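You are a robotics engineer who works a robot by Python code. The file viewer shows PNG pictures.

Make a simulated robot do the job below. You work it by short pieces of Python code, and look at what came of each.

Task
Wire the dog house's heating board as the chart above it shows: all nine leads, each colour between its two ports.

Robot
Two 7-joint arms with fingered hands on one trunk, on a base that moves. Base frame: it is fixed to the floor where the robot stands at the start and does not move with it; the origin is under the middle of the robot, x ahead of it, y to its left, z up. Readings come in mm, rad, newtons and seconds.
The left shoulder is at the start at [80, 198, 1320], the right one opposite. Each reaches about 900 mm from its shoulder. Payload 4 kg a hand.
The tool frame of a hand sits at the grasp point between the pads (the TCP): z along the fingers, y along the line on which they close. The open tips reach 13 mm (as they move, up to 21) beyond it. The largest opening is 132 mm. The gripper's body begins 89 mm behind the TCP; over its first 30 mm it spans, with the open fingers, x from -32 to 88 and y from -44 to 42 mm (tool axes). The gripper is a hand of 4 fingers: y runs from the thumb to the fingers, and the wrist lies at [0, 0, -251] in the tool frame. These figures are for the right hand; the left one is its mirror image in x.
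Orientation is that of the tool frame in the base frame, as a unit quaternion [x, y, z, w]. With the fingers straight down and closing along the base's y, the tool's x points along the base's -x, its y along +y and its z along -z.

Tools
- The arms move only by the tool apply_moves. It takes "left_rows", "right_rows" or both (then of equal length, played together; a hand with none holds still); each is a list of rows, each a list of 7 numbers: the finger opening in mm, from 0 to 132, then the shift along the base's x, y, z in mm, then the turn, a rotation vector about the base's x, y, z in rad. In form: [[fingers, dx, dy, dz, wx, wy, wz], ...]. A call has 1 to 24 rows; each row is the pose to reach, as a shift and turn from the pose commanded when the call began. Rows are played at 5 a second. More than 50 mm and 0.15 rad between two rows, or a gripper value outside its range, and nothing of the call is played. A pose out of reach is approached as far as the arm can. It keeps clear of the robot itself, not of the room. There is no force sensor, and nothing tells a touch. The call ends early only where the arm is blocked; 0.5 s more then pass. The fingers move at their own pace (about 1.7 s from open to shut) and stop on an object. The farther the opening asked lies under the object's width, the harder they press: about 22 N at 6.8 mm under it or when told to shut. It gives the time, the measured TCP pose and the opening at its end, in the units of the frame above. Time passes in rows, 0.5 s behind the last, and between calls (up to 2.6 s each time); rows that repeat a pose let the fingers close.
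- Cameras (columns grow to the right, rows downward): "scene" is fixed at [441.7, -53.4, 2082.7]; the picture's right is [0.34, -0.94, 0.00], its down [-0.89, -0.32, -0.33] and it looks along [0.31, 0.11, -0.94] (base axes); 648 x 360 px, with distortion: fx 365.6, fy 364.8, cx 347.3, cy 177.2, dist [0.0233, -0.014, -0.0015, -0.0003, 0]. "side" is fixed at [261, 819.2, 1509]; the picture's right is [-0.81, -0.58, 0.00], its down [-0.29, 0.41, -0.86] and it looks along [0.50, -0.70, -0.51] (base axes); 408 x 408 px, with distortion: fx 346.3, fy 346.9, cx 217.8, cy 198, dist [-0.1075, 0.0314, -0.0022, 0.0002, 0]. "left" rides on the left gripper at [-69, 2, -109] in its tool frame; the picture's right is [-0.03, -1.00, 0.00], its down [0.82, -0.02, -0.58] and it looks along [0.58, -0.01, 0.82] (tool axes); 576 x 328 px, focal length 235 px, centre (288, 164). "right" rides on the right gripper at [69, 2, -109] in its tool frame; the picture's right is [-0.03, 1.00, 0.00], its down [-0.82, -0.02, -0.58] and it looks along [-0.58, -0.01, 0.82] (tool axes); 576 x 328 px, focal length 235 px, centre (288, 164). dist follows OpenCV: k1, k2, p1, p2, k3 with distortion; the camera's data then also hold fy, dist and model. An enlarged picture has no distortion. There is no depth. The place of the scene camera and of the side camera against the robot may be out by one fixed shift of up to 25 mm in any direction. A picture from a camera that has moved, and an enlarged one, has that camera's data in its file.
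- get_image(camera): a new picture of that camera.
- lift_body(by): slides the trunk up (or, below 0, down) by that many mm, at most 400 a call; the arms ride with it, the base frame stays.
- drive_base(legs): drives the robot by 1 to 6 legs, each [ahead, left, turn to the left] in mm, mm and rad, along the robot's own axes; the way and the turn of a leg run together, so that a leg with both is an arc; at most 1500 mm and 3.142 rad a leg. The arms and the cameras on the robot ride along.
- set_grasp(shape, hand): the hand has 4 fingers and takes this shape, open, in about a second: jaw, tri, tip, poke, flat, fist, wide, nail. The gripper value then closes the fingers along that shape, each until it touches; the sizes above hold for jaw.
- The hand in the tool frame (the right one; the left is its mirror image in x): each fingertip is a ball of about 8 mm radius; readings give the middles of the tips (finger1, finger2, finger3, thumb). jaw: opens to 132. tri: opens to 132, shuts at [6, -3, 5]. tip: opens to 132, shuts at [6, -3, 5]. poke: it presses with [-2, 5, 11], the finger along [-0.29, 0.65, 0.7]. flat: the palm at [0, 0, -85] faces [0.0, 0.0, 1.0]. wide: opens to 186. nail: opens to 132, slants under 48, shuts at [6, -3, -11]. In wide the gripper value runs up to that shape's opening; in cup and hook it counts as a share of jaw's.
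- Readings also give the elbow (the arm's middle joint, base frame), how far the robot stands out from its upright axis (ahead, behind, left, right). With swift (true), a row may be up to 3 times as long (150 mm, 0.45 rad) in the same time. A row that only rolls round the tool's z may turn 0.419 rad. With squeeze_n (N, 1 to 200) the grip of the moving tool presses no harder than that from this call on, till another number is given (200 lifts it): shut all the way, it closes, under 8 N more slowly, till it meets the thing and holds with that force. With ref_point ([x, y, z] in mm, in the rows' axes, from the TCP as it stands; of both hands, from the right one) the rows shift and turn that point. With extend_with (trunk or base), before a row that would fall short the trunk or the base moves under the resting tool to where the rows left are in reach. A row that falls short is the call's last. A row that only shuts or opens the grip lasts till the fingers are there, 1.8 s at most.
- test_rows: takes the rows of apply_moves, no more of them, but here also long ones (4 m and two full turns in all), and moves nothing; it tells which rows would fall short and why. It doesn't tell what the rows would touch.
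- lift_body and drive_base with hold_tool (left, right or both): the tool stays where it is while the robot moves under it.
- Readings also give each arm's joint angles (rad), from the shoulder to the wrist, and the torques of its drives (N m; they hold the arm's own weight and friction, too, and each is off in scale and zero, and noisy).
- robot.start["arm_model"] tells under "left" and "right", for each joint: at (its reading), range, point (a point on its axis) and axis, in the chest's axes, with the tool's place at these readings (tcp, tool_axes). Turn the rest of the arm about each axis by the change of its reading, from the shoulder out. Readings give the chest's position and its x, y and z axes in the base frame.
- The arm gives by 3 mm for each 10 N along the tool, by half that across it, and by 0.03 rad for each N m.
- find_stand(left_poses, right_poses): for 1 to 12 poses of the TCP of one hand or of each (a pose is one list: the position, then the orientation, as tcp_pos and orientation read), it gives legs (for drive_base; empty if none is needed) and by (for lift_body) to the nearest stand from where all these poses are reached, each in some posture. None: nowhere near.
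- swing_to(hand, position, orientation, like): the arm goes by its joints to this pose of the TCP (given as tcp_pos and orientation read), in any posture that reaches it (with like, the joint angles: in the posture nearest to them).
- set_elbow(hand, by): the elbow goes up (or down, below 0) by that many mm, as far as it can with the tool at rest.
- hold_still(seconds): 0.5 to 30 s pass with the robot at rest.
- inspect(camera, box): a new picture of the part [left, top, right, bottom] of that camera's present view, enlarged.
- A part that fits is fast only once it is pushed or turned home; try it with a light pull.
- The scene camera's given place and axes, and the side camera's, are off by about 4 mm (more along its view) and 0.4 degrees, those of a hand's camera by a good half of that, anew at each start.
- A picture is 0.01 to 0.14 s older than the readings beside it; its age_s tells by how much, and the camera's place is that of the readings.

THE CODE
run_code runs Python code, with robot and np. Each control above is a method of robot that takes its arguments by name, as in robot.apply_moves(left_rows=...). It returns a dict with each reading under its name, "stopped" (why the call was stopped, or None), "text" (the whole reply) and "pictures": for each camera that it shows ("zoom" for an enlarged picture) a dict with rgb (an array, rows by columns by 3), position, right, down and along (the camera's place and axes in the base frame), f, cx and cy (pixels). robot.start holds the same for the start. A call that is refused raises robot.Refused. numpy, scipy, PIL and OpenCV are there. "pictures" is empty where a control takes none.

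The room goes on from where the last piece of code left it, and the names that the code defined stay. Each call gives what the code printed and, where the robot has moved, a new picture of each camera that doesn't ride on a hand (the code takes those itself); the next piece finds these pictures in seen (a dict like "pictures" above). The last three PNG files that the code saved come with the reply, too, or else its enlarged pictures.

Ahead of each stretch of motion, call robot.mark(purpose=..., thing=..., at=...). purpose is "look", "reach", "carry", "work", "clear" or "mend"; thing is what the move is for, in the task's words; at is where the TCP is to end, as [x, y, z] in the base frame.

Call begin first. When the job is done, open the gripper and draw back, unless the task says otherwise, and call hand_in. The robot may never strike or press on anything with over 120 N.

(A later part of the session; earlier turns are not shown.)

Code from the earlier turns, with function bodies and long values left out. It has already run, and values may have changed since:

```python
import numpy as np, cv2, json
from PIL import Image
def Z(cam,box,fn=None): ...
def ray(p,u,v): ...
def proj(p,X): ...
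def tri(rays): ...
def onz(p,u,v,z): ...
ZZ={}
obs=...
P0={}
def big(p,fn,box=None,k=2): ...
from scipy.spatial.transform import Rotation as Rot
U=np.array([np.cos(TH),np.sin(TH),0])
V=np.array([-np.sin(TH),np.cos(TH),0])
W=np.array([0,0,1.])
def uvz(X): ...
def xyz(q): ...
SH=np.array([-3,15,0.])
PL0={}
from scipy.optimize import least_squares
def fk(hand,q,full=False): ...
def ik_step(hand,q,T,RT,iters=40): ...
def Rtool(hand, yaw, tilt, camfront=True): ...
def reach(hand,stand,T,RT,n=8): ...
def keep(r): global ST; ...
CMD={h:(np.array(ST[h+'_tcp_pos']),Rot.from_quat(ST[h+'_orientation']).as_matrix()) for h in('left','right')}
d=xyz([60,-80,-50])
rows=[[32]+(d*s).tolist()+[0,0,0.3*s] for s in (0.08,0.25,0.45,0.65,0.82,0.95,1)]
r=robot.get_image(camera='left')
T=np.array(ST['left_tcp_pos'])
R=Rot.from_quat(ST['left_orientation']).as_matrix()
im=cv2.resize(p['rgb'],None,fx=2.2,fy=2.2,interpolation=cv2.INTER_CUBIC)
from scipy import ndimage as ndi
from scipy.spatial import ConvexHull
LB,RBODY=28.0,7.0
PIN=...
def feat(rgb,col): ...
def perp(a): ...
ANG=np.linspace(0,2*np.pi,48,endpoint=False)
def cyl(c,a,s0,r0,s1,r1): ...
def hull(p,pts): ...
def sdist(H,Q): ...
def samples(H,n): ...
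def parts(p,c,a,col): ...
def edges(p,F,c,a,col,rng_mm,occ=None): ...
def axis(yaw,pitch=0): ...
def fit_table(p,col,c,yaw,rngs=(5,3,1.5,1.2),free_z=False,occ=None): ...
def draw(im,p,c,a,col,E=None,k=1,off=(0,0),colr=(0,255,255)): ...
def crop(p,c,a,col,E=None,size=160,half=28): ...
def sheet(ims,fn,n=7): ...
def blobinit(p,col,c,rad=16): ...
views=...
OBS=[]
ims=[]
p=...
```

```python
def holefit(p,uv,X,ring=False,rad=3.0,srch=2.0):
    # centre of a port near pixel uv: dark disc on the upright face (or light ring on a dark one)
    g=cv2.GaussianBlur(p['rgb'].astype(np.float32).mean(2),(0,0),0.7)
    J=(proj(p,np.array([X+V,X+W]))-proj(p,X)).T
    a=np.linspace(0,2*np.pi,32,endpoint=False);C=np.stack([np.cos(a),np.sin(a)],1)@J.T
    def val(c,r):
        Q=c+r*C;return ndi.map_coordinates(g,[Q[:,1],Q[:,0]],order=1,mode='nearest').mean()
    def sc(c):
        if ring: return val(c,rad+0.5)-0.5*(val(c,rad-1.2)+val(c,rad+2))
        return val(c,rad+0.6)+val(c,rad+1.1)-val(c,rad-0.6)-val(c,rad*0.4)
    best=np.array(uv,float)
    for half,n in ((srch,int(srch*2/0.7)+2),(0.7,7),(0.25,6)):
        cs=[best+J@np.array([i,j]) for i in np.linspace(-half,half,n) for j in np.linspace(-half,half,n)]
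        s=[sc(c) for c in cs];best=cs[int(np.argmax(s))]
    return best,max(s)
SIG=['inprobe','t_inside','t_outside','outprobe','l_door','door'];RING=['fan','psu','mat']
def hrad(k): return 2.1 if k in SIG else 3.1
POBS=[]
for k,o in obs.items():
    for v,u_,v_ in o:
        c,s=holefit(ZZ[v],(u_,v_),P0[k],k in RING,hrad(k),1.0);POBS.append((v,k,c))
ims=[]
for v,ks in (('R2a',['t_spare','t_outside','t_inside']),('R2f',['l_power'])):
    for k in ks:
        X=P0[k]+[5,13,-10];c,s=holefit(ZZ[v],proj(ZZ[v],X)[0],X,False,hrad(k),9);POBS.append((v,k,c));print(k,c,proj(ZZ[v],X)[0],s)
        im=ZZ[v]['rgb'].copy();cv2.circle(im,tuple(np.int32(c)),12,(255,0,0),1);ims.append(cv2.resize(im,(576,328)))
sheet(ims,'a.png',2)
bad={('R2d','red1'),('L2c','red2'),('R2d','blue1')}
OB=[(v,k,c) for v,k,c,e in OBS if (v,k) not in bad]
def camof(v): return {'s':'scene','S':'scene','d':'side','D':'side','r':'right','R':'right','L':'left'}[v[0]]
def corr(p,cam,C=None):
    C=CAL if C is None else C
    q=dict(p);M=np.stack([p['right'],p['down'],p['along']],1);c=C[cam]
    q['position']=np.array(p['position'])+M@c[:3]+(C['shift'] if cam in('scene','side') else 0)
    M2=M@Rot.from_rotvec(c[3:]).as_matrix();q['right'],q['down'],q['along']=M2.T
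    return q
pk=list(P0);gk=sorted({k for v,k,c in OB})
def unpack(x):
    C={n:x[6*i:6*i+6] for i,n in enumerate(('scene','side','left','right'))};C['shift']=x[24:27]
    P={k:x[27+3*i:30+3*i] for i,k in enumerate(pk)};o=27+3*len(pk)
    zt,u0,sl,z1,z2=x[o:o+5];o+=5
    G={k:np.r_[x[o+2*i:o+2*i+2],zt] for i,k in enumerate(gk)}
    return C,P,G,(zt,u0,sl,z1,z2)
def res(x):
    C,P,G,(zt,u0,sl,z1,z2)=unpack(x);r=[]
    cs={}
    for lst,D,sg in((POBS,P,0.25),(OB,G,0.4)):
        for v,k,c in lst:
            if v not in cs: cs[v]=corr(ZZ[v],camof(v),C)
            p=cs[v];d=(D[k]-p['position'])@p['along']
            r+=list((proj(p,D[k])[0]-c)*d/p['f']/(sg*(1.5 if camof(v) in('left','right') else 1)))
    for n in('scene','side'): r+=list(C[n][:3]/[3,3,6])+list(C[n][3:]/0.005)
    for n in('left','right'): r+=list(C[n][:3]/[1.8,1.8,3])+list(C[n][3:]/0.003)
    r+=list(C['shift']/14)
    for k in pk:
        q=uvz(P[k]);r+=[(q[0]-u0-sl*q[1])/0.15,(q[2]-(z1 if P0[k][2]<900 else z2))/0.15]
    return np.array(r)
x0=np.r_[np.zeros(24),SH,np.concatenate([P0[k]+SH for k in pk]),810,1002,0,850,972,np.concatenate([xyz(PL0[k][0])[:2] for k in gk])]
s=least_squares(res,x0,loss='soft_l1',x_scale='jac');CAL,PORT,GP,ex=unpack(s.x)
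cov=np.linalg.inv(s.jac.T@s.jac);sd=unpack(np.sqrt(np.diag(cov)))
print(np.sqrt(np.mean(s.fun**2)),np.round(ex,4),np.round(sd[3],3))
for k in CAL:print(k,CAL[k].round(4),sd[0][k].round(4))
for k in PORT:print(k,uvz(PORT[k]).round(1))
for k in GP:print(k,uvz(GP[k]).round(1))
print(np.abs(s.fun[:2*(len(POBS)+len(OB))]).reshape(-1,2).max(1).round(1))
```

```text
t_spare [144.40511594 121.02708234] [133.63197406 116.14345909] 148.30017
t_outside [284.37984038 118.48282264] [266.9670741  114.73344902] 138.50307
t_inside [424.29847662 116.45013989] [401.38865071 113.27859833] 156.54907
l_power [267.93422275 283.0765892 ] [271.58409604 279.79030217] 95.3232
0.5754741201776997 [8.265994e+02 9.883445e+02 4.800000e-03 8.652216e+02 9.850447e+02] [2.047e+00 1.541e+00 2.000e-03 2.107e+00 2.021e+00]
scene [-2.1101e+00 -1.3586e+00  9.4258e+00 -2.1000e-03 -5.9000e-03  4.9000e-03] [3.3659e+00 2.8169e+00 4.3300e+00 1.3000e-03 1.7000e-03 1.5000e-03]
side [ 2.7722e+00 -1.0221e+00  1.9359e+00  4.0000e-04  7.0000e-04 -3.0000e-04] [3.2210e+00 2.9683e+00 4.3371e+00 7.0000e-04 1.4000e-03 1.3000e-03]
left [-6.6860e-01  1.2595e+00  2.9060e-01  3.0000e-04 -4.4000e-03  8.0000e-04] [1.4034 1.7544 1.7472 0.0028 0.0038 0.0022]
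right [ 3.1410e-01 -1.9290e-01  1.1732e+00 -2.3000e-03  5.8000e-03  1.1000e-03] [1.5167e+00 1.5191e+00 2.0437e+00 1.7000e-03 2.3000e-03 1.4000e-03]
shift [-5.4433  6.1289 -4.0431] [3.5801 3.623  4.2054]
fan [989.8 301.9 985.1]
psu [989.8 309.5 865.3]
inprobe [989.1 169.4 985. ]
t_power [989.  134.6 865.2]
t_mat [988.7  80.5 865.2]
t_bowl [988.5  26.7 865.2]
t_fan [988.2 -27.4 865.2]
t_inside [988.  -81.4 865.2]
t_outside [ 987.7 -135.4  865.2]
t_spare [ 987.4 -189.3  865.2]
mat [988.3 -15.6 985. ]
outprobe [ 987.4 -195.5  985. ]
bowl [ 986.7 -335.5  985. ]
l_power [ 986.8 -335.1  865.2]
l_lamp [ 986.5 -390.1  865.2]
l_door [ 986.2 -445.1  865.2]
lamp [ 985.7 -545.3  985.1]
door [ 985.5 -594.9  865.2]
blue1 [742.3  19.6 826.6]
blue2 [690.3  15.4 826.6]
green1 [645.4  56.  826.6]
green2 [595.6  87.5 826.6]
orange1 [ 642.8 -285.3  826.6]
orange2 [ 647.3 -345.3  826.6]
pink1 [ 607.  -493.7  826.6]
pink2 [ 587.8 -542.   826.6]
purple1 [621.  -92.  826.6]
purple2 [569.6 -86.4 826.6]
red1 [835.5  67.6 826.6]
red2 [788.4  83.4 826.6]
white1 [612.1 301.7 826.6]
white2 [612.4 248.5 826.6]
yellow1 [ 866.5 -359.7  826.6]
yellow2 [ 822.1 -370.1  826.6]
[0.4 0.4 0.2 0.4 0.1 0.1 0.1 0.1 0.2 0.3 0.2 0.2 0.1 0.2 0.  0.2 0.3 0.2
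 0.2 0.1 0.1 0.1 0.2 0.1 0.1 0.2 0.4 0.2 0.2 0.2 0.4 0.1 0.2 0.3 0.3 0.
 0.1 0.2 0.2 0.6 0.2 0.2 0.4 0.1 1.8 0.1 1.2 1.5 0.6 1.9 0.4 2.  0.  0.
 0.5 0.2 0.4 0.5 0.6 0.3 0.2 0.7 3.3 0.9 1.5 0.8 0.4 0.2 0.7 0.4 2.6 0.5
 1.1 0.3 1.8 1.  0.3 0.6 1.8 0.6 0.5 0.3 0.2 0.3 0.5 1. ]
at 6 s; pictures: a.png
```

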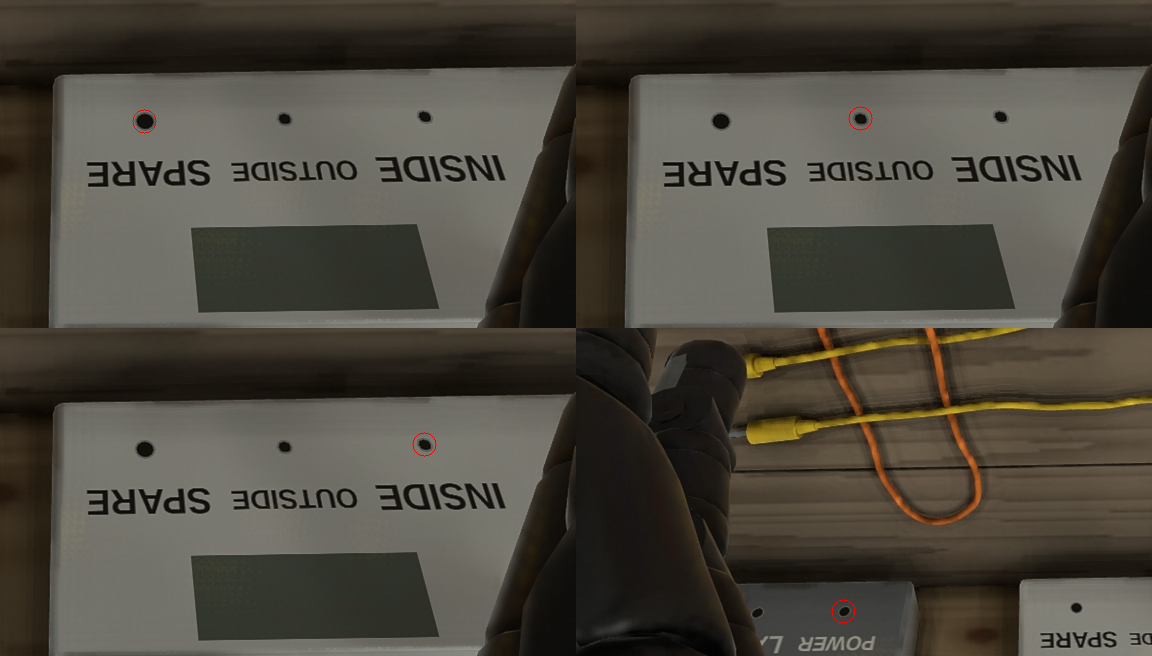

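```python
def snap(cam,box=None):
    p=(robot.inspect(camera=cam,box=[int(round(b)) for b in box])['pictures']['zoom'] if box is not None else robot.get_image(camera=cam)['pictures'][cam])
    q=corr(p,cam);q['raw']=p;q['cam']=cam;return q
def pose(h,r=None):
    r=r or ST;return np.array(r[h+'_tcp_pos']),Rot.from_quat(r[h+'_orientation']).as_matrix()
T,R=pose('left')
p=snap('left',[205,95,375,215])
im=(np.clip(p['rgb']/110.,0,1)**0.8*255).astype(np.uint8);im=cv2.resize(im,None,fx=2,fy=2,interpolation=cv2.INTER_CUBIC)
for t in ST['left_fingertips']:
    c=T+R@np.array(t);o=c-p['position'];o/=np.linalg.norm(o);e1,e2=perp(o)
    q=proj(p,c+8*(np.outer(np.cos(ANG),e1)+np.outer(np.sin(ANG),e2)))
    cv2.polylines(im,[np.int32((q+.5)*2)],True,(0,255,255),1)
Image.fromarray(im).save('a.png');ZZ['Lf']=p;print(im.shape,ST['left_fingertips'])
print(R.T@(p['position']-T))
```

```text
(656, 1152, 3) [[-18.0, 23.5, -10.5], [17.9, 23.7, -11.0], [17.6, -23.5, -11.2], [-18.0, -23.7, -9.6]]
[ -68.34658957    1.39688838 -109.06217366]
at 6 s; pictures: a.png
```

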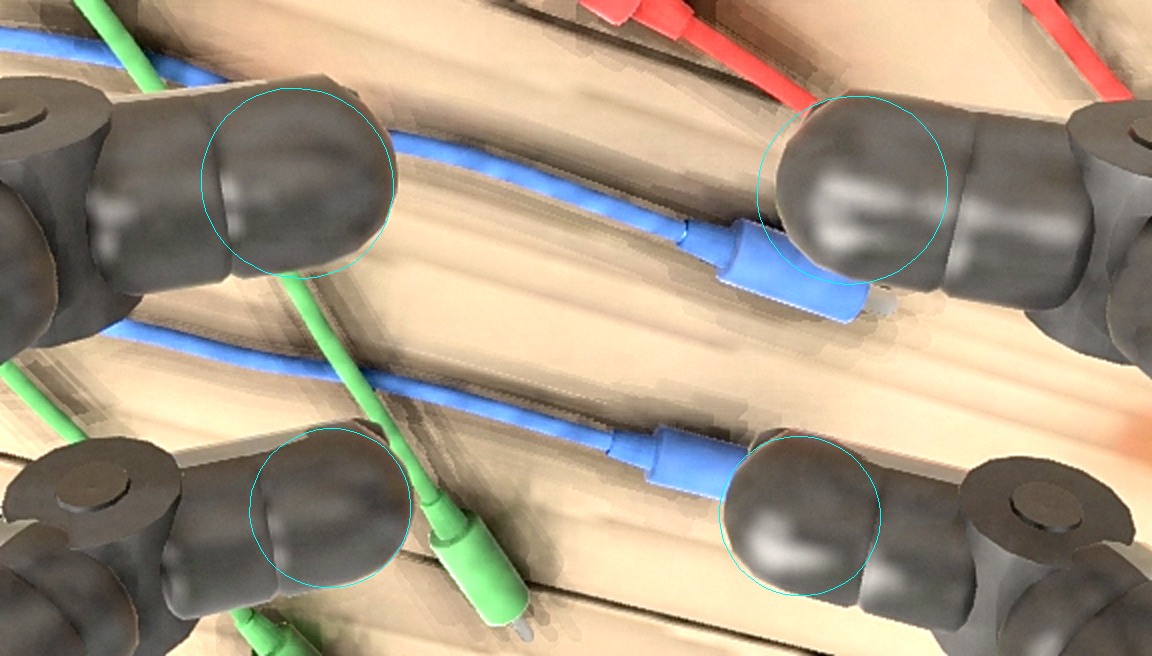

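```python
for w in (5,6,7,8):
    out=[]
    for x0_,uv in ((-18,(322,75)),(-18,(358,95)),(18,(358,418)),(18,(383,429)),(-18,(848,90)),(18,(775,430))):
        o,d=ray(p,uv[0]/2-.25,uv[1]/2-.25);o=R.T@(o-T);d=R.T@d
        X=o+d*((x0_-w)-o[0])/d[0];out.append(X[1:].round(1).tolist())
    print(w,out)
p2=snap('side',[165,205,220,260]);im=(np.clip(p2['rgb']/170.,0,1)**0.8*255).astype(np.uint8);im=cv2.resize(im,None,fx=2,fy=2,interpolation=cv2.INTER_CUBIC)
for t in ST['left_fingertips']:
    c=T+R@np.array(t);o=c-p2['position'];o/=np.linalg.norm(o);e1,e2=perp(o)
    q=proj(p2,c+8*(np.outer(np.cos(ANG),e1)+np.outer(np.sin(ANG),e2)))
    cv2.polylines(im,[np.int32((q+.5)*2)],True,(0,255,255),1)
Image.fromarray(im).save('a.png')
```

```text
5 [[22.9, 1.2], [19.1, -3.2], [21.8, -2.5], [18.9, -4.3], [-24.5, 0.3], [-21.6, -3.2]]
6 [[22.4, -1.3], [18.7, -5.5], [21.5, -3.8], [18.7, -5.6], [-23.9, -2.1], [-21.3, -4.5]]
7 [[21.9, -3.7], [18.3, -7.8], [21.3, -5.1], [18.5, -6.9], [-23.3, -4.5], [-21.1, -5.8]]
8 [[21.5, -6.1], [17.9, -10.2], [21.0, -6.4], [18.3, -8.2], [-22.8, -6.9], [-20.8, -7.1]]
at 6 s; pictures: a.png
```

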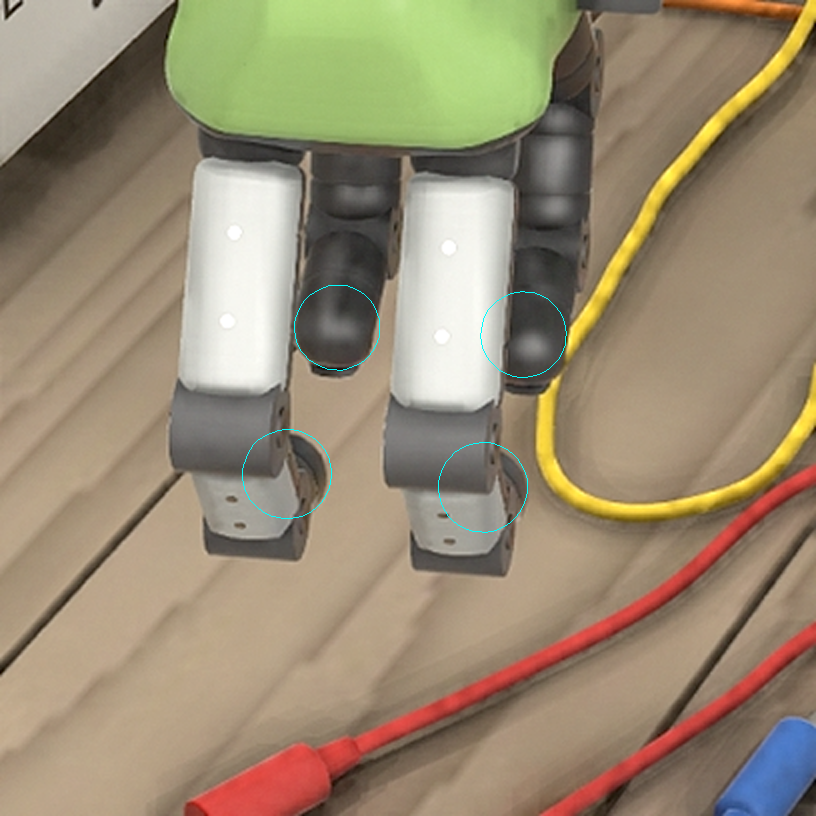

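```python
from scipy.interpolate import PchipInterpolator
ZT=819.6
SX={'left':1,'right':-1};ZB={'left':-10.8,'right':5.0};HB={'left':8.6,'right':8.0}
def Rg(h,yaw,tilt,roll=0.):
    R=Rtool(h,yaw,tilt,False)
    return Rot.from_rotvec(axis(yaw)*roll).as_matrix()@R
def grasp_pose(h,c,yaw,tilt=np.radians(5),back=6.,dz=0.):
    R=Rg(h,yaw,tilt);g=c-axis(yaw)*back;g[2]=ZT+HB[h]+36*np.sin(tilt)+dz
    return g-R@np.array([SX[h]*18,0,ZB[h]]),R
def yawof(h,R):
    f=uvz(R[:,0]*SX[h]);return np.arctan2(f[1],f[0])
def decomp(h,R,near=None):
    y=yawof(h,R)
    if near is not None:y=near+(y-near+np.pi)%(2*np.pi)-np.pi
    Rz=Rot.from_rotvec(W*y).as_matrix()
    return y,Rot.from_matrix(Rz.T@R@Rg(h,0,0).T).as_rotvec()
def compose(h,y,w): return Rot.from_rotvec(W*y).as_matrix()@Rot.from_rotvec(w).as_matrix()@Rg(h,0,0)
def path(h,start,wps,vmax=42.,wmax=0.135,ease=True,nmin=2):
    # wps: list of (T,R,dyaw or None); returns poses along one flowing path
    y,w=decomp(h,start[1]);K=[np.r_[start[0],y,w]]
    for wp in wps:
        y,w=decomp(h,wp[1],y+(wp[2] if len(wp)>2 and wp[2] is not None else 0));K.append(np.r_[wp[0],y,w])
    K=np.array(K);cost=lambda D:np.maximum(np.linalg.norm(D[:,:3],axis=1)/vmax,np.linalg.norm(D[:,3:],axis=1)/wmax)
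    s=np.r_[0,np.cumsum(np.maximum(cost(np.diff(K,axis=0)),1e-3)**0.8)]
    f=PchipInterpolator(s,K);D=f(np.linspace(0,s[-1],400));c=np.r_[0,np.cumsum(cost(np.diff(D,axis=0))+1e-9)]
    n=max(nmin,int(np.ceil(c[-1]+(1.0 if ease else 0))))
    st=np.ones(n)
    if ease and n>2: st[0]=0.55;st[-1]=0.45
    tt=np.cumsum(st)/st.sum()*c[-1]
    Q=np.stack([np.interp(tt,c,D[:,i]) for i in range(7)],1)
    return [(q[:3],compose(h,q[3],q[4:])) for q in Q]
def torows(start,poses,fing):
    rows=[];prev=np.zeros(3)
    if np.isscalar(fing):fing=[fing]*len(poses)
    for (T,R),g in zip(poses,fing):
        rv=Rot.from_matrix(R@start[1].T).as_rotvec();a=np.linalg.norm(rv)
        if a>1e-6:
            alt=rv/a*(a-2*np.pi)
            if np.linalg.norm(alt-prev)<np.linalg.norm(rv-prev):rv=alt
        prev=rv;rows.append([float(g)]+np.round(T-start[0],2).tolist()+np.round(rv,5).tolist())
    return rows
def play(h,poses,fing,start=None,**kw):
    start=start or pose(h)
    if np.isscalar(fing):fing=[fing]*len(poses)
    n=len(poses);k=int(np.ceil(n/24));cut=np.linspace(0,n,k+1).round().astype(int)
    for a,b in zip(cut[:-1],cut[1:]):
        r=keep(robot.apply_moves(**{h+'_rows':torows(start,poses[a:b],fing[a:b])},**kw));start=poses[b-1]
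        T,R=pose(h);e=np.linalg.norm(T-start[0])
        if r['stopped'] or e>8:
            print('STOP',r['stopped'],e);print(r['text']);return False
    CMD[h]=poses[-1]
    print('t',r['t'],h,uvz(T).round(1),'err',uvz(T-start[0]).round(1),np.round(np.degrees(uvz(Rot.from_matrix(R@start[1].T).as_rotvec())),2),'grip',r[h+'_grip_width'],'q',np.round(r[h+'_joint angles'],2),'chest',uvz(r['chest position']).round())
    return True
def test(h,poses,g=26):
    idx=np.unique(np.linspace(0,len(poses)-1,min(24,len(poses))).round().astype(int))
    r=robot.test_rows(**{h+'_rows':torows(pose(h),[poses[i] for i in idx],g)});print(r['text']);return r
h='left';c=GP['red1'].copy();yaw=np.radians(65)
Tg,Rg_=grasp_pose(h,c,yaw)
ps=path(h,pose(h),[(Tg+W*35,Rg_)]);print(len(ps));t=test(h,ps+[(Tg,Rg_)])
print({k:v for k,v in t.items() if k!='text'}.keys())
```

```text
19
every row is in reach
left fingertips at the last pose, as now bent (base frame): [[818.0, 189.0, 827.0], [826.0, 224.0, 831.0], [780.0, 235.0, 830.0], [772.0, 200.0, 827.0]]
dict_keys(['stopped', 'every row is in reach', 'left fingertips at the last pose, as now bent (base frame)', 'pictures'])
at 6 s; pictures: scene, side
```

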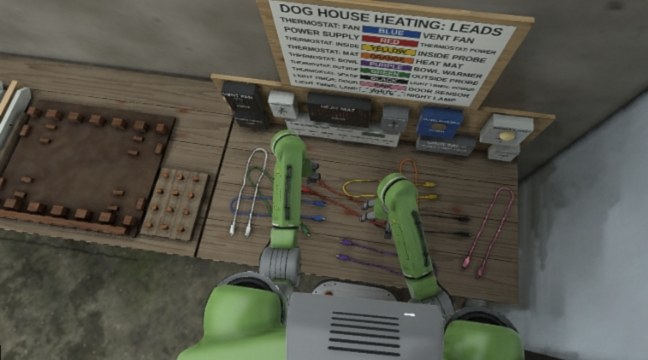

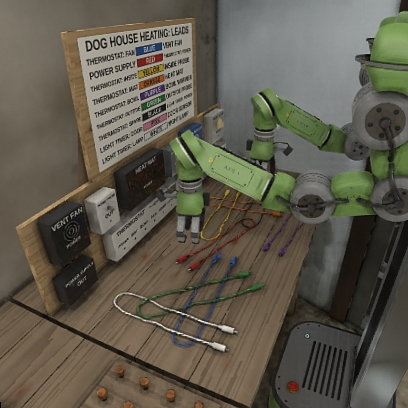

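```python
ZB['left']=5.0;HB['left']=8.0
Tg,Rg_=grasp_pose(h,c,yaw)
robot.mark(purpose='reach',thing='red lead, first plug',at=Tg.tolist())
keep(robot.set_grasp(shape='jaw',hand='left'))
ps=path(h,pose(h),[(Tg+W*32,Rg_)]);play(h,ps,26)
print(ST['left_fingertips'])
ZZ['L4']=p=snap('left');big(p,'a.png',k=1.6)
p=snap('side',[150,200,240,290]);big(p,'b.png',k=2);ZZ['D4']=p
```

```text
t 11.2 left [825.8  44.8 865.4] err [ 0.7 -0.8 -0.7] [-0.12 -0.29 -0.16] grip 25.7 q [-0.04 -0.06  0.79  1.18  0.82 -2.39  0.48] chest [ 306. -153. 1316.]
[[-17.6, 21.3, 5.1], [18.0, 20.9, 5.4], [18.2, -21.9, 5.1], [-18.4, -21.3, 5.8]]
at 11 s; pictures: scene, side, a.png, b.png
```

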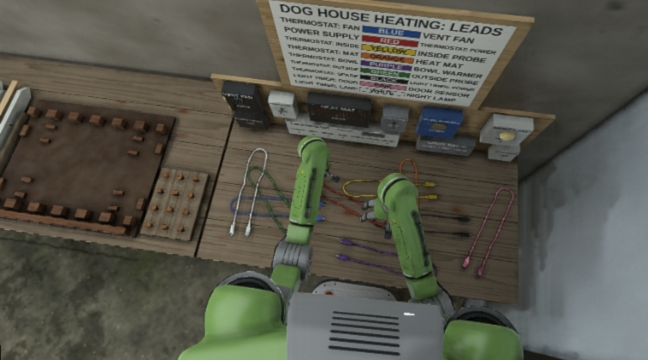

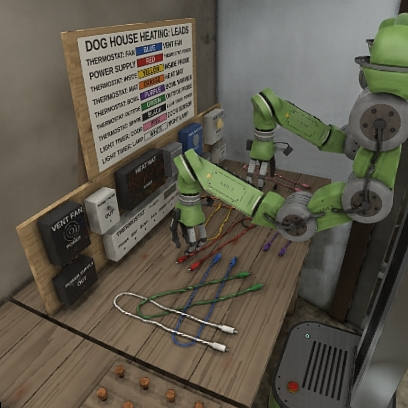

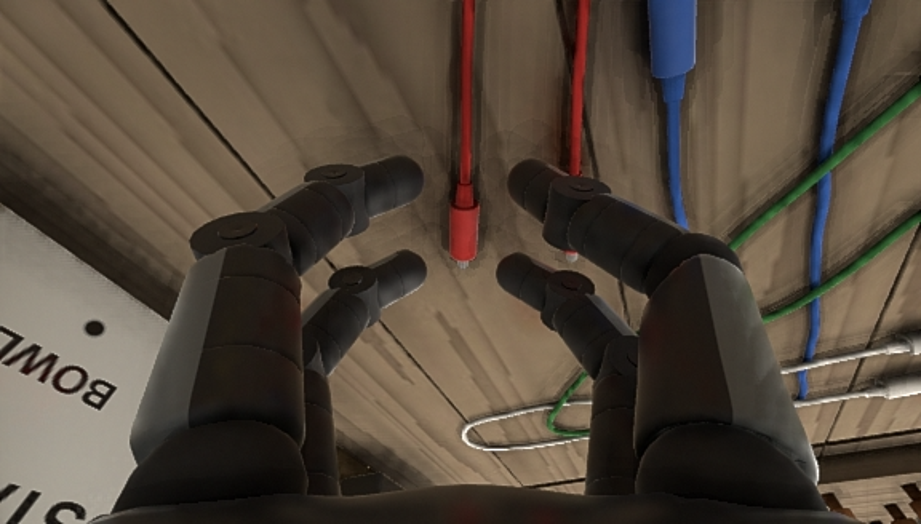

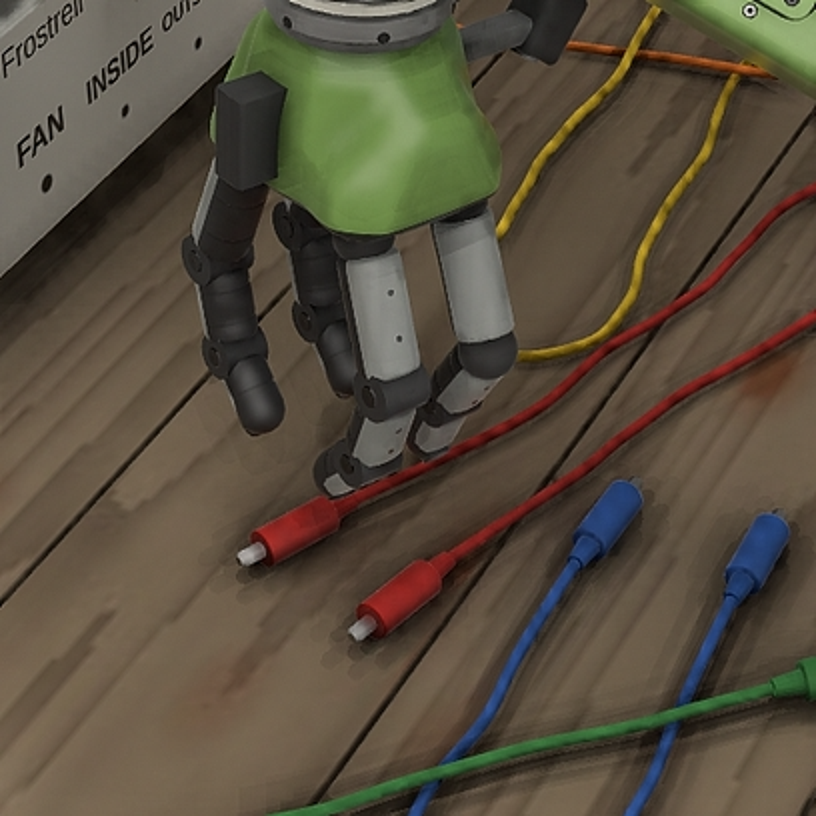

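```python
def around(cam,X,half_mm,asp=1.0):
    p=snap(cam);m=proj(p,X)[0];k=p['f']/((X-p['position'])@p['along']);h_,w_=p['rgb'].shape[:2]
    hh=max(half_mm*k,h_/12.);hw=hh*w_/h_
    cx=np.clip(m[0],hw,w_-hw);cy=np.clip(m[1],hh,h_-hh)
    return snap(cam,[max(0,cx-hw),max(0,cy-hh),min(w_,cx+hw),min(h_,cy+hh)])
NV=[0]
def store(p):
    NV[0]+=1;v={'left':'L','right':'R','scene':'S','side':'D'}[p['cam']]+'_%d'%NV[0];ZZ[v]=p['raw'];return v
def BA(verbose=True):
    global CAL,PORT,GP,ex,ZT,gk
    gk=sorted({k for v,k,c in OB})
    x0=np.r_[np.concatenate([CAL[n] for n in('scene','side','left','right')]),CAL['shift'],np.concatenate([PORT[k] for k in pk]),ex,np.concatenate([GP[k][:2] for k in gk])]
    s=least_squares(res,x0,loss='soft_l1',x_scale='jac');CAL,PORT,GP,ex=unpack(s.x)
    sd=unpack(np.sqrt(np.diag(np.linalg.inv(s.jac.T@s.jac))));ZT=ex[0]-RBODY
    if verbose:
        print('BA rms',np.sqrt(np.mean(s.fun**2)).round(2),np.round(ex,4).tolist(),np.round(sd[3],2).tolist())
        print({k:CAL[k].round(4).tolist() for k in CAL})
    return s
ims=[]
for kk in('red1','white1','white2'):
    p=around('left',GP[kk],25);col=kk[:-1]
    f=fit_table(p,col,GP[kk],PL0[kk][1] if kk!='red1' else yaw,free_z=True)
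    x,e,E=f;print(kk,uvz(x[:3]).round(1),np.degrees(x[3]).round(1),e,uvz(fit_table(p,col,GP[kk],x[3])[0][:3]).round(1));ims.append(crop(p,x[:3],axis(x[3]),col,E,300))
    if kk=='red1':OB.append((store(p),kk,proj(p,x[:3])[0]))
k='t_bowl';p=around('left',PORT[k],20);c_,s_=holefit(p,proj(p,PORT[k])[0],PORT[k],False,hrad(k),5);print(c_,proj(p,PORT[k]),s_);POBS.append((store(p),k,c_))
BA()
sheet(ims,'a.png')
def tipsover(p,h,k=2):
    im=(np.clip(p['rgb']/170.,0,1)**0.8*255).astype(np.uint8);im=cv2.resize(im,None,fx=k,fy=k,interpolation=cv2.INTER_CUBIC);T,R=pose(h)
    for t in ST[h+'_fingertips']:
        c=T+R@np.array(t);o=c-p['position'];o/=np.linalg.norm(o);e1,e2=perp(o)
        q=proj(p,c+8*(np.outer(np.cos(ANG),e1)+np.outer(np.sin(ANG),e2)))
        cv2.polylines(im,[np.int32(((q+.5)*k-.5)*16)],True,(0,255,255),1,cv2.LINE_AA,4)
    return im
Image.fromarray(tipsover(around('side',pose(h)[0],40),h)).save('b.png')
Image.fromarray(tipsover(snap('left',[220,90,360,190]),h,1.6)).save('c.png')
```

```text
red1 [839.6  76.1 810.6] 65.0 0.2886101430337367 [834.4  64.2 826.6]
white1 [601.8 322.5 816.1] -175.6 0.04974329568974372 [614.  297.4 826.6]
Traceback (most recent call last):
  File "code25", line 23, in <module>
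    x,e,E=f;print(kk,uvz(x[:3]).round(1),np.degrees(x[3]).round(1),e,uvz(fit_table(p,col,GP[kk],x[3])[0][:3]).round(1));ims.append(crop(p,x[:3],axis(x[3]),col,E,300))
    ^^^^^
TypeError: cannot unpack non-iterable NoneType object
at 11 s; pictures: 072_zoom.png, 074_zoom.png, 076_zoom.png
```

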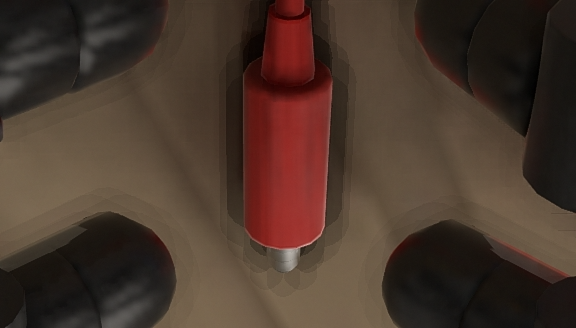

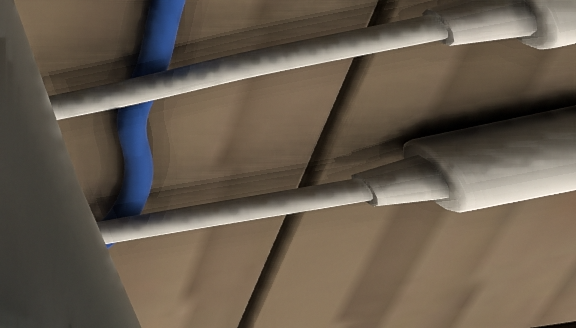

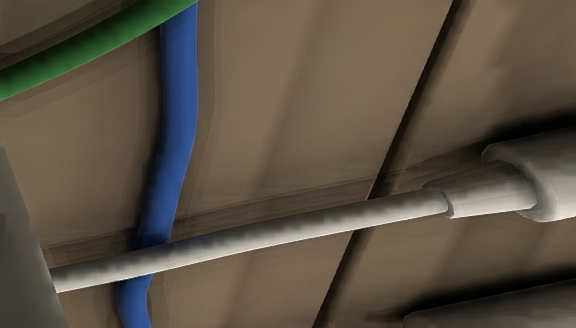

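```python
pr=around('left',GP['red1'],25)
k='t_bowl';p=around('left',PORT[k],20);c_,s_=holefit(p,proj(p,PORT[k])[0],PORT[k],False,hrad(k),5);print(c_,proj(p,PORT[k]),s_);POBS.append((store(p),k,c_))
s=BA();print(uvz(GP['red1']).round(1),np.abs(s.fun[:2*(len(POBS)+len(OB))]).reshape(-1,2).max(1).round(1))
def recorr(p):
    q=corr(p['raw'],p['cam']);q['raw']=p['raw'];q['cam']=p['cam'];return q
pr=recorr(pr);x,e,E=fit_table(pr,'red',GP['red1'],yaw,free_z=True)
f=lambda y:sdist(hull(pr,cyl(np.r_[y[:2],GP['red1'][2]],axis(y[2]),-y[3]/2,y[4],y[3]/2,y[4])),E)
y=least_squares(f,np.r_[GP['red1'][:2],yaw,27,7],loss='soft_l1').x;print(uvz(np.r_[y[:2],0]),y[2:])
def tipsover(p,h,k=2):
    im=(np.clip(p['rgb']/170.,0,1)**0.8*255).astype(np.uint8);im=cv2.resize(im,None,fx=k,fy=k,interpolation=cv2.INTER_CUBIC);T,R=pose(h)
    for t in ST[h+'_fingertips']:
        c=T+R@np.array(t);o=c-p['position'];o/=np.linalg.norm(o);e1,e2=perp(o)
        q=proj(p,c+8*(np.outer(np.cos(ANG),e1)+np.outer(np.sin(ANG),e2)))
        cv2.polylines(im,[np.int32(((q+.5)*k-.5)*16)],True,(0,255,255),1,cv2.LINE_AA,4)
    return im
Image.fromarray(crop(pr,x[:3],axis(x[3]),'red',E,500)).save('a.png')
Image.fromarray(tipsover(around('side',pose(h)[0],40),h)).save('b.png')
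Image.fromarray(tipsover(snap('left',[220,90,360,190]),h,1.6)).save('c.png')
```

```text
[273.50479051 155.38859924] [[288.00305945 162.69511353]] 188.96985
BA rms 0.57 [826.6248, 987.7644, 0.005, 865.3208, 985.1457] [2.08, 0.88, 0.0, 2.12, 2.07]
{'scene': [-2.0728, -1.2922, 9.2545, -0.0021, -0.0058, 0.0051], 'side': [2.7182, -1.0389, 1.9333, 0.0004, 0.0008, -0.0], 'left': [-0.3424, 1.8476, 0.8053, 0.0005, -0.0031, 0.0011], 'right': [-0.3348, -0.5485, 0.7022, -0.0022, 0.0052, 0.0011], 'shift': [-5.9565, 5.3293, -4.001]}
[834.9  66.7 826.6] [0.4 0.4 0.2 0.4 0.1 0.1 0.1 0.1 0.2 0.3 0.2 0.2 0.1 0.2 0.  0.2 0.3 0.2
 0.2 0.1 0.1 0.2 0.2 0.1 0.1 0.2 0.5 0.2 0.2 0.2 0.4 0.1 0.3 0.4 0.3 0.
 0.1 0.2 0.2 0.6 0.1 0.3 0.2 0.4 0.1 1.7 0.1 1.2 1.4 0.6 1.9 0.4 2.  0.
 0.  0.5 0.2 0.4 0.5 0.6 0.3 0.2 0.7 3.4 0.8 1.6 0.8 0.4 0.3 0.8 0.3 2.6
 0.5 1.1 0.3 1.7 1.  0.3 0.7 1.9 0.9 0.6 0.3 0.3 0.3 0.7 1.2 0.3]
[834.80382162  66.58940893   0.        ] [ 1.13603687 27.19420828  6.13462012]
at 11 s; pictures: a.png, b.png, c.png
```

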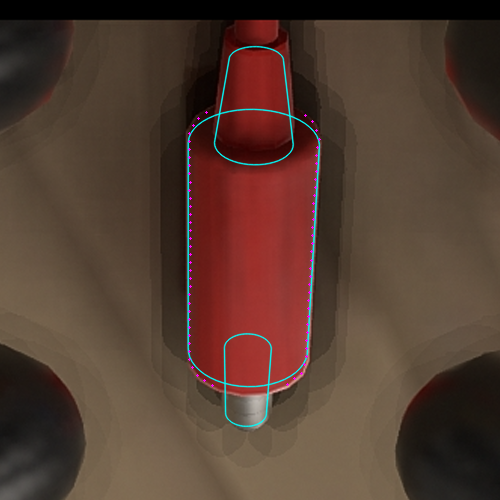

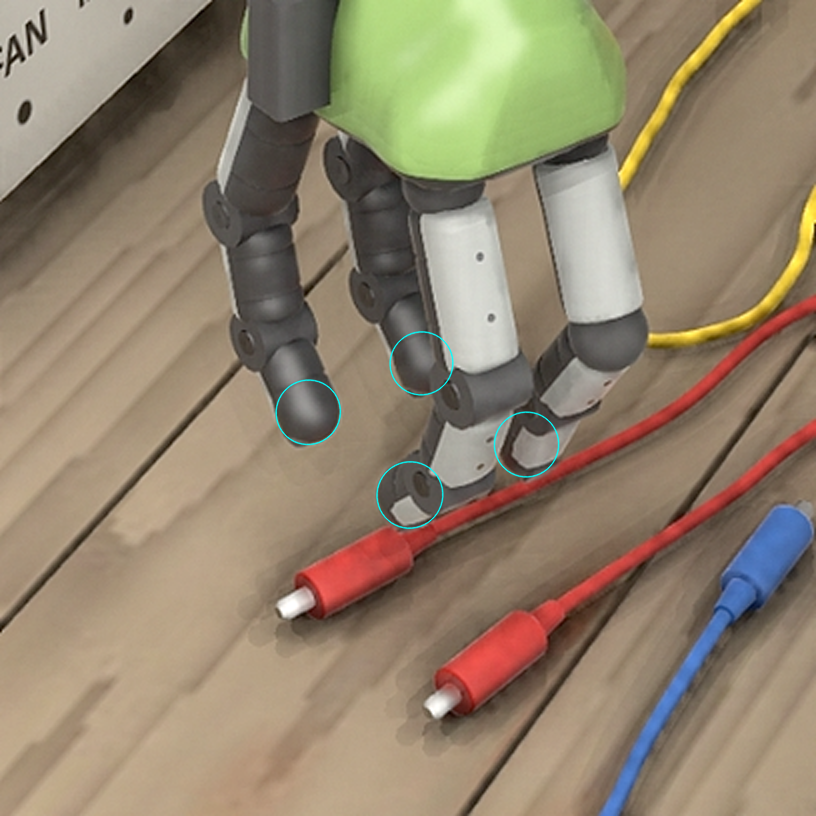

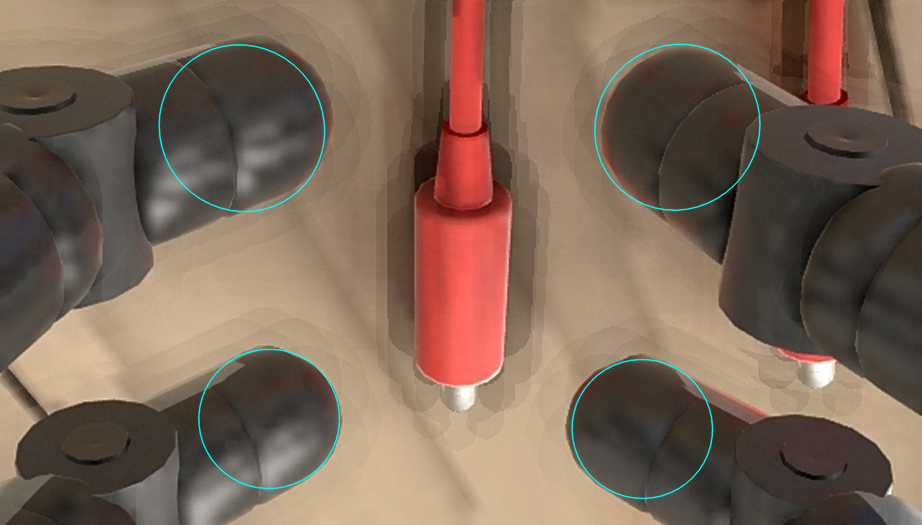

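```python
RBODY=6.4;LB=27.5;ZT=ex[0]-RBODY
c=GP['red1'].copy();Tg,Rg_=grasp_pose(h,c,yaw)
robot.mark(purpose='reach',thing='red lead, first plug',at=Tg.tolist())
ps=path(h,pose(h),[(Tg,Rg_)],vmax=14)
play(h,ps+[ps[-1]],[26]*len(ps)+[0],squeeze_n=22)
print(ST['left_fingertips'],ST['left_joint torques'])
Image.fromarray(tipsover(around('side',pose(h)[0],40),h)).save('a.png')
Image.fromarray(tipsover(snap('left',[220,100,360,210]),h,1.6)).save('b.png')
```

```text
t 12.9 left [824.8  44.7 836.2] err [0.2 0.  1.4] [ 0.24  0.02 -0.14] grip 9.0 q [-0.04 -0.04  0.71  1.16  0.74 -2.28  0.41] chest [ 304. -153. 1316.]
[[-18.5, 13.7, 5.2], [17.6, 13.3, 4.9], [18.1, -11.9, 6.2], [-18.2, -12.3, 5.4]] [-1.76, 9.99, 10.1, 5.43, -0.02, 0.38, -0.04]
at 13 s; pictures: scene, side, a.png, b.png
```

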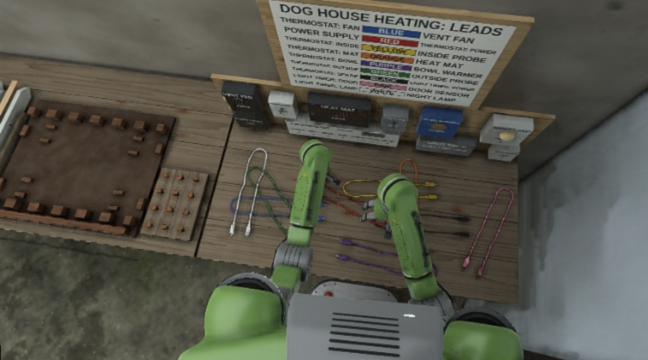

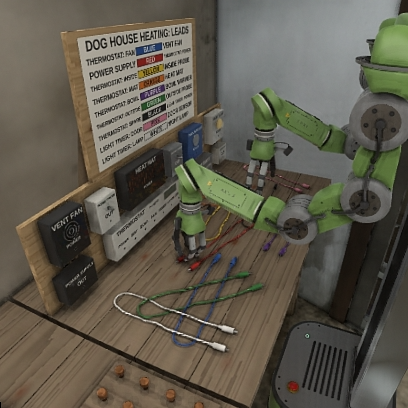

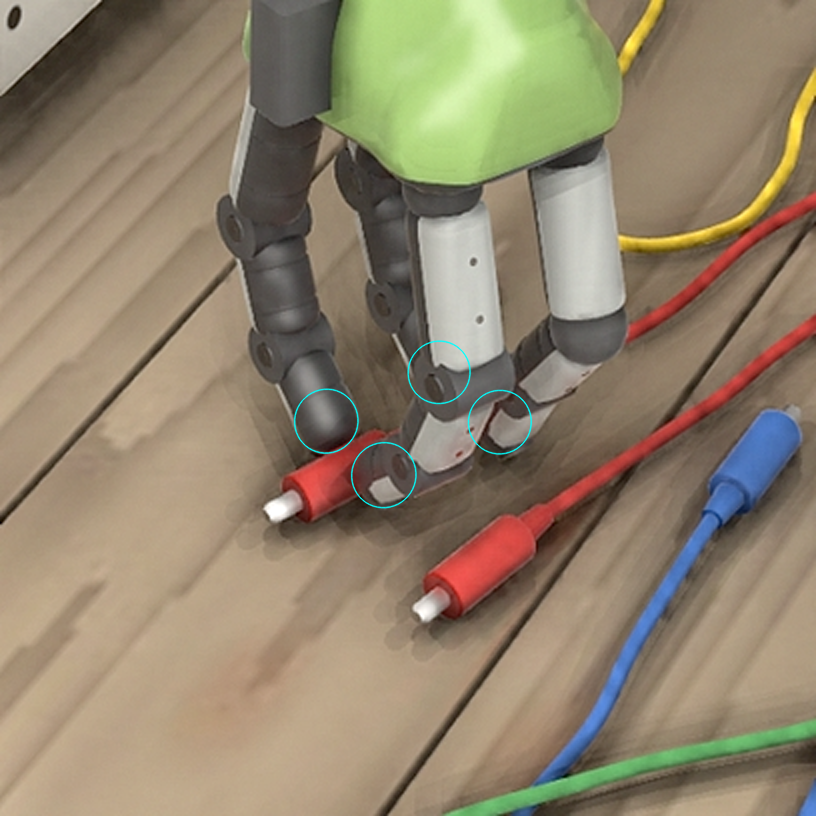

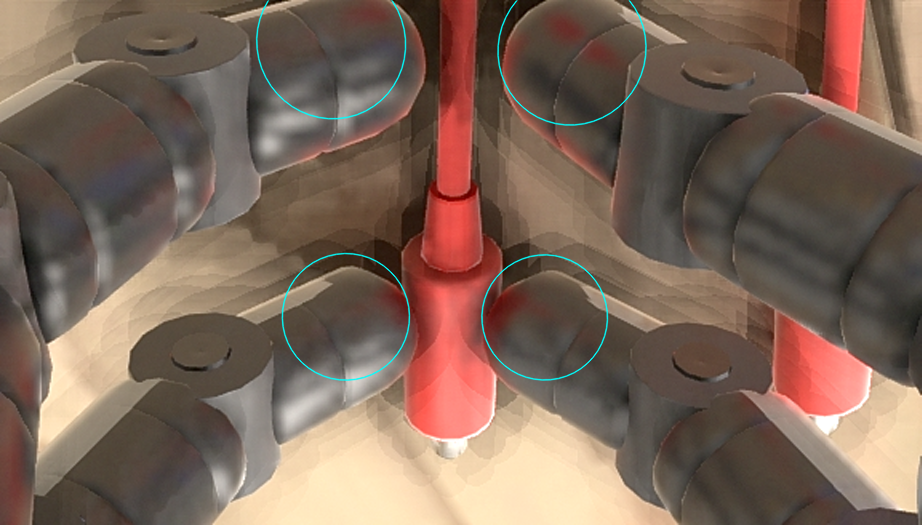

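```python
robot.mark(purpose='carry',thing='red lead to THERMOSTAT: POWER',at=(PORT['t_power']-U*38).tolist())
T0,R0=CMD[h]
play(h,[(T0+W*z,R0) for z in (4,11,19,28,36)],0,start=CMD[h])
print(ST['left_fingertips'],ST['left_joint torques'])
Image.fromarray(tipsover(around('side',pose(h)[0],40),h)).save('a.png')
Image.fromarray(tipsover(snap('left',[220,100,360,210]),h,1.6)).save('b.png')
```

```text
t 14.5 left [824.   44.2 869.7] err [-0.6 -0.4 -1.1] [ 0.24  0.02 -0.05] grip 0.0 q [-0.04 -0.05  0.78  1.2   0.84 -2.43  0.51] chest [ 306. -153. 1316.]
[[-18.0, 5.6, 6.9], [17.8, 6.2, 3.4], [17.7, -4.0, 3.1], [-19.1, -1.9, 4.9]] [-1.18, 11.51, 12.04, 6.37, -0.21, -0.11, -0.11]
at 14 s; pictures: scene, side, a.png, b.png
```

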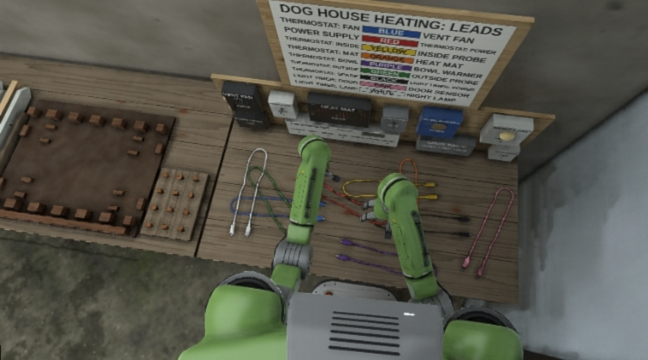

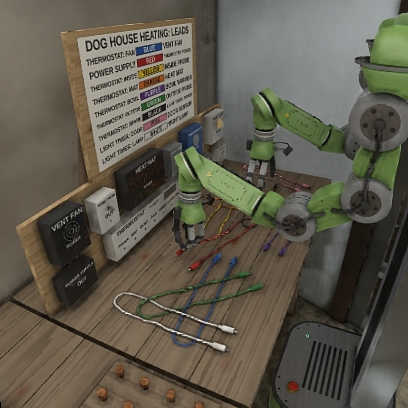

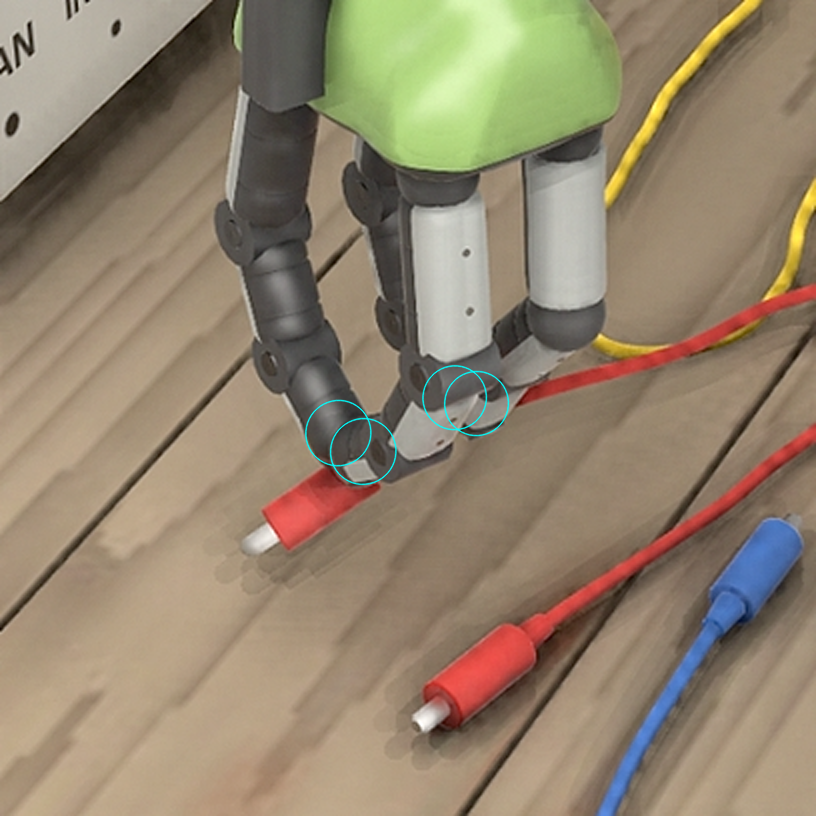

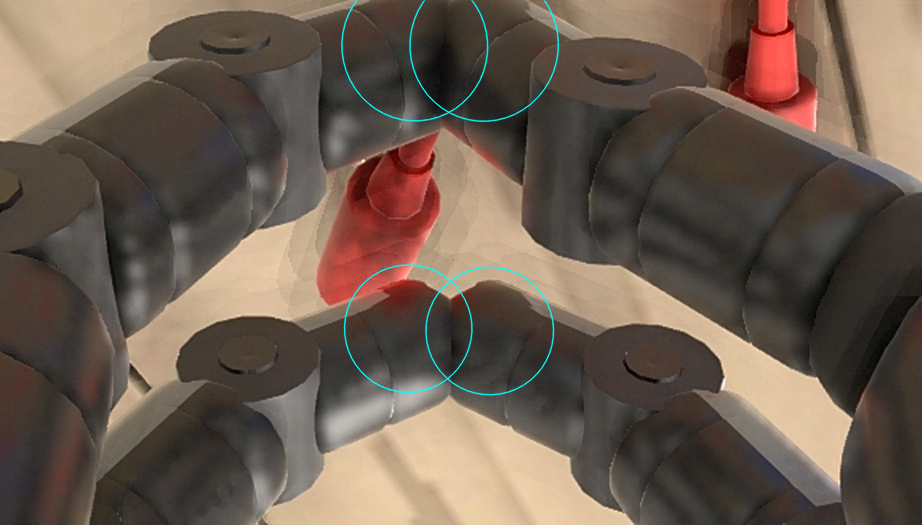

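```python
Tp=xyz([868,66,836.5]);Rp=Rg(h,np.radians(48),0)
robot.mark(purpose='mend',thing='red lead, slipped plug',at=Tp.tolist())
ps=path(h,pose(h),[(Tp+W*14-axis(np.radians(48))*2,Rp),(Tp,Rp)],vmax=16)
up=path(h,ps[-1],[(Tp+W*28,Rp)],vmax=16)
play(h,ps+[ps[-1]]+up,[0]*len(ps)+[26]*(1+len(up)))
ZZ['L5']=p=snap('left');big(p,'a.png',k=1.6)
big(around('side',pose(h)[0],70),'b.png',k=2)
```

```text
t 17.6 left [868.7  67.5 866.1] err [0.7 1.5 1.6] [ 0.29 -0.15  0.37] grip 25.6 q [ 0.05  0.19  0.64  1.03  0.88 -2.37  0.12] chest [ 307. -153. 1316.]
at 18 s; pictures: scene, side, a.png, b.png
```

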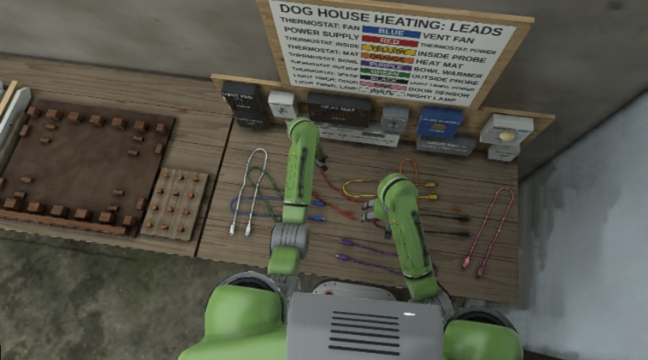

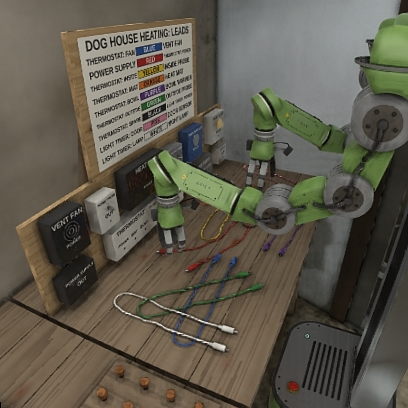

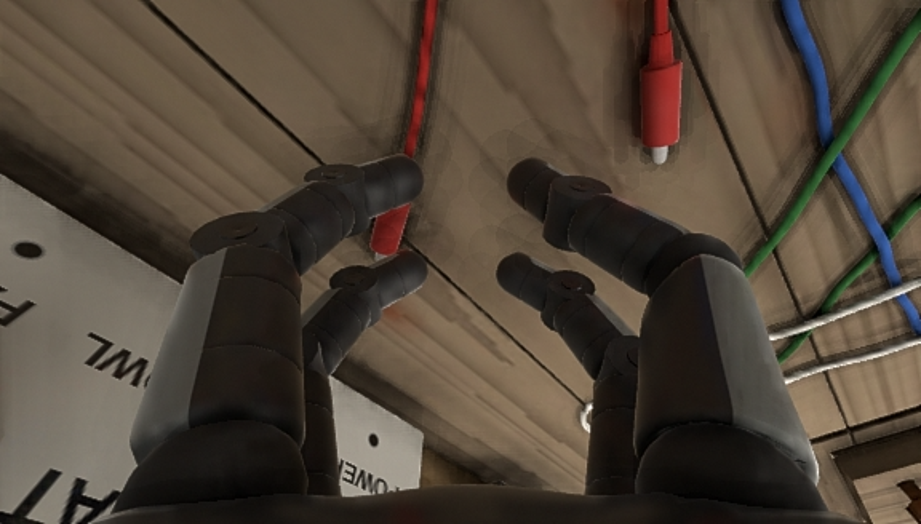

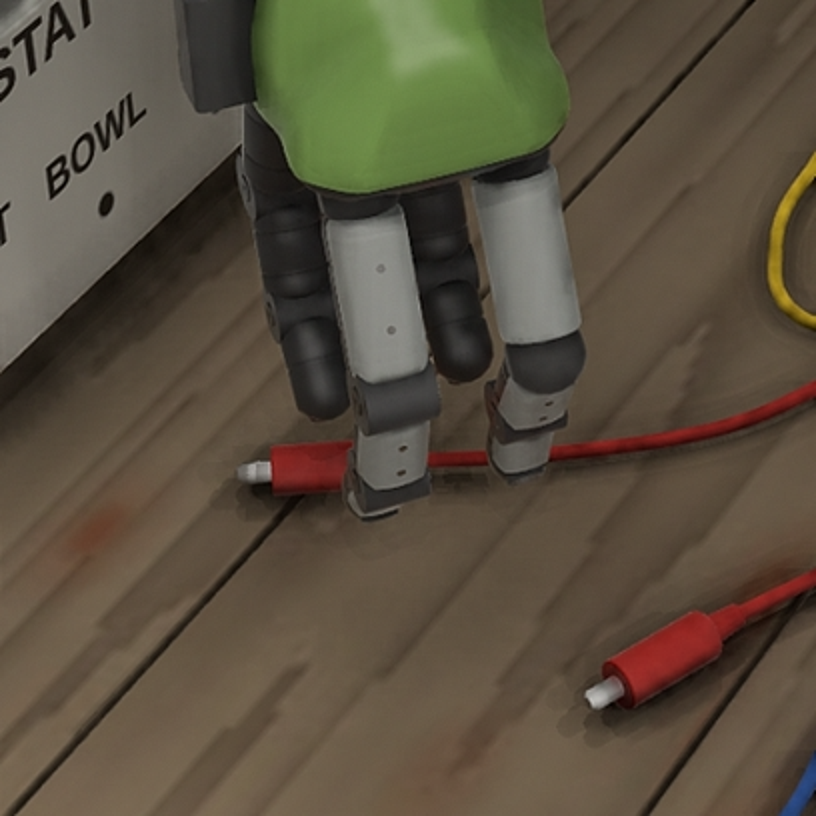

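```python
robot.mark(purpose='mend',thing='red lead, first plug',at=xyz([890,55,820]).tolist())
keep(robot.set_grasp(shape='nail',hand='left'))
ZB['left']=-10.8;HB['left']=8.8
p=snap('left');c0=onz(p,390/1.6,228/1.6,ZT+RBODY);print(uvz(c0))
p=around('left',c0,25);c0=blobinit(p,'red',c0)
x,e,E=fit_table(p,'red',c0,np.radians(35));print(uvz(x[:3]),np.degrees(x[3]),e)
p2=around('side',x[:3],40);x2,e2,E2=fit_table(p2,'red',x[:3],x[3]);print(uvz(x2[:3]),np.degrees(x2[3]),e2)
sheet([crop(p,x[:3],axis(x[3]),'red',E,400),crop(p2,x2[:3],axis(x2[3]),'red',E2,400)],'a.png')
big(snap('left'),'b.png',k=1.6)
```

```text
[905.71463453  59.83657689 826.62481766]
[903.94120199  58.31767634 826.61905873] 30.574075846710418 0.18828426265020856
[904.41072482  56.82430681 826.61777501] 31.04323664650747 0.37635226994528737
at 19 s; pictures: scene, side, a.png, b.png
```

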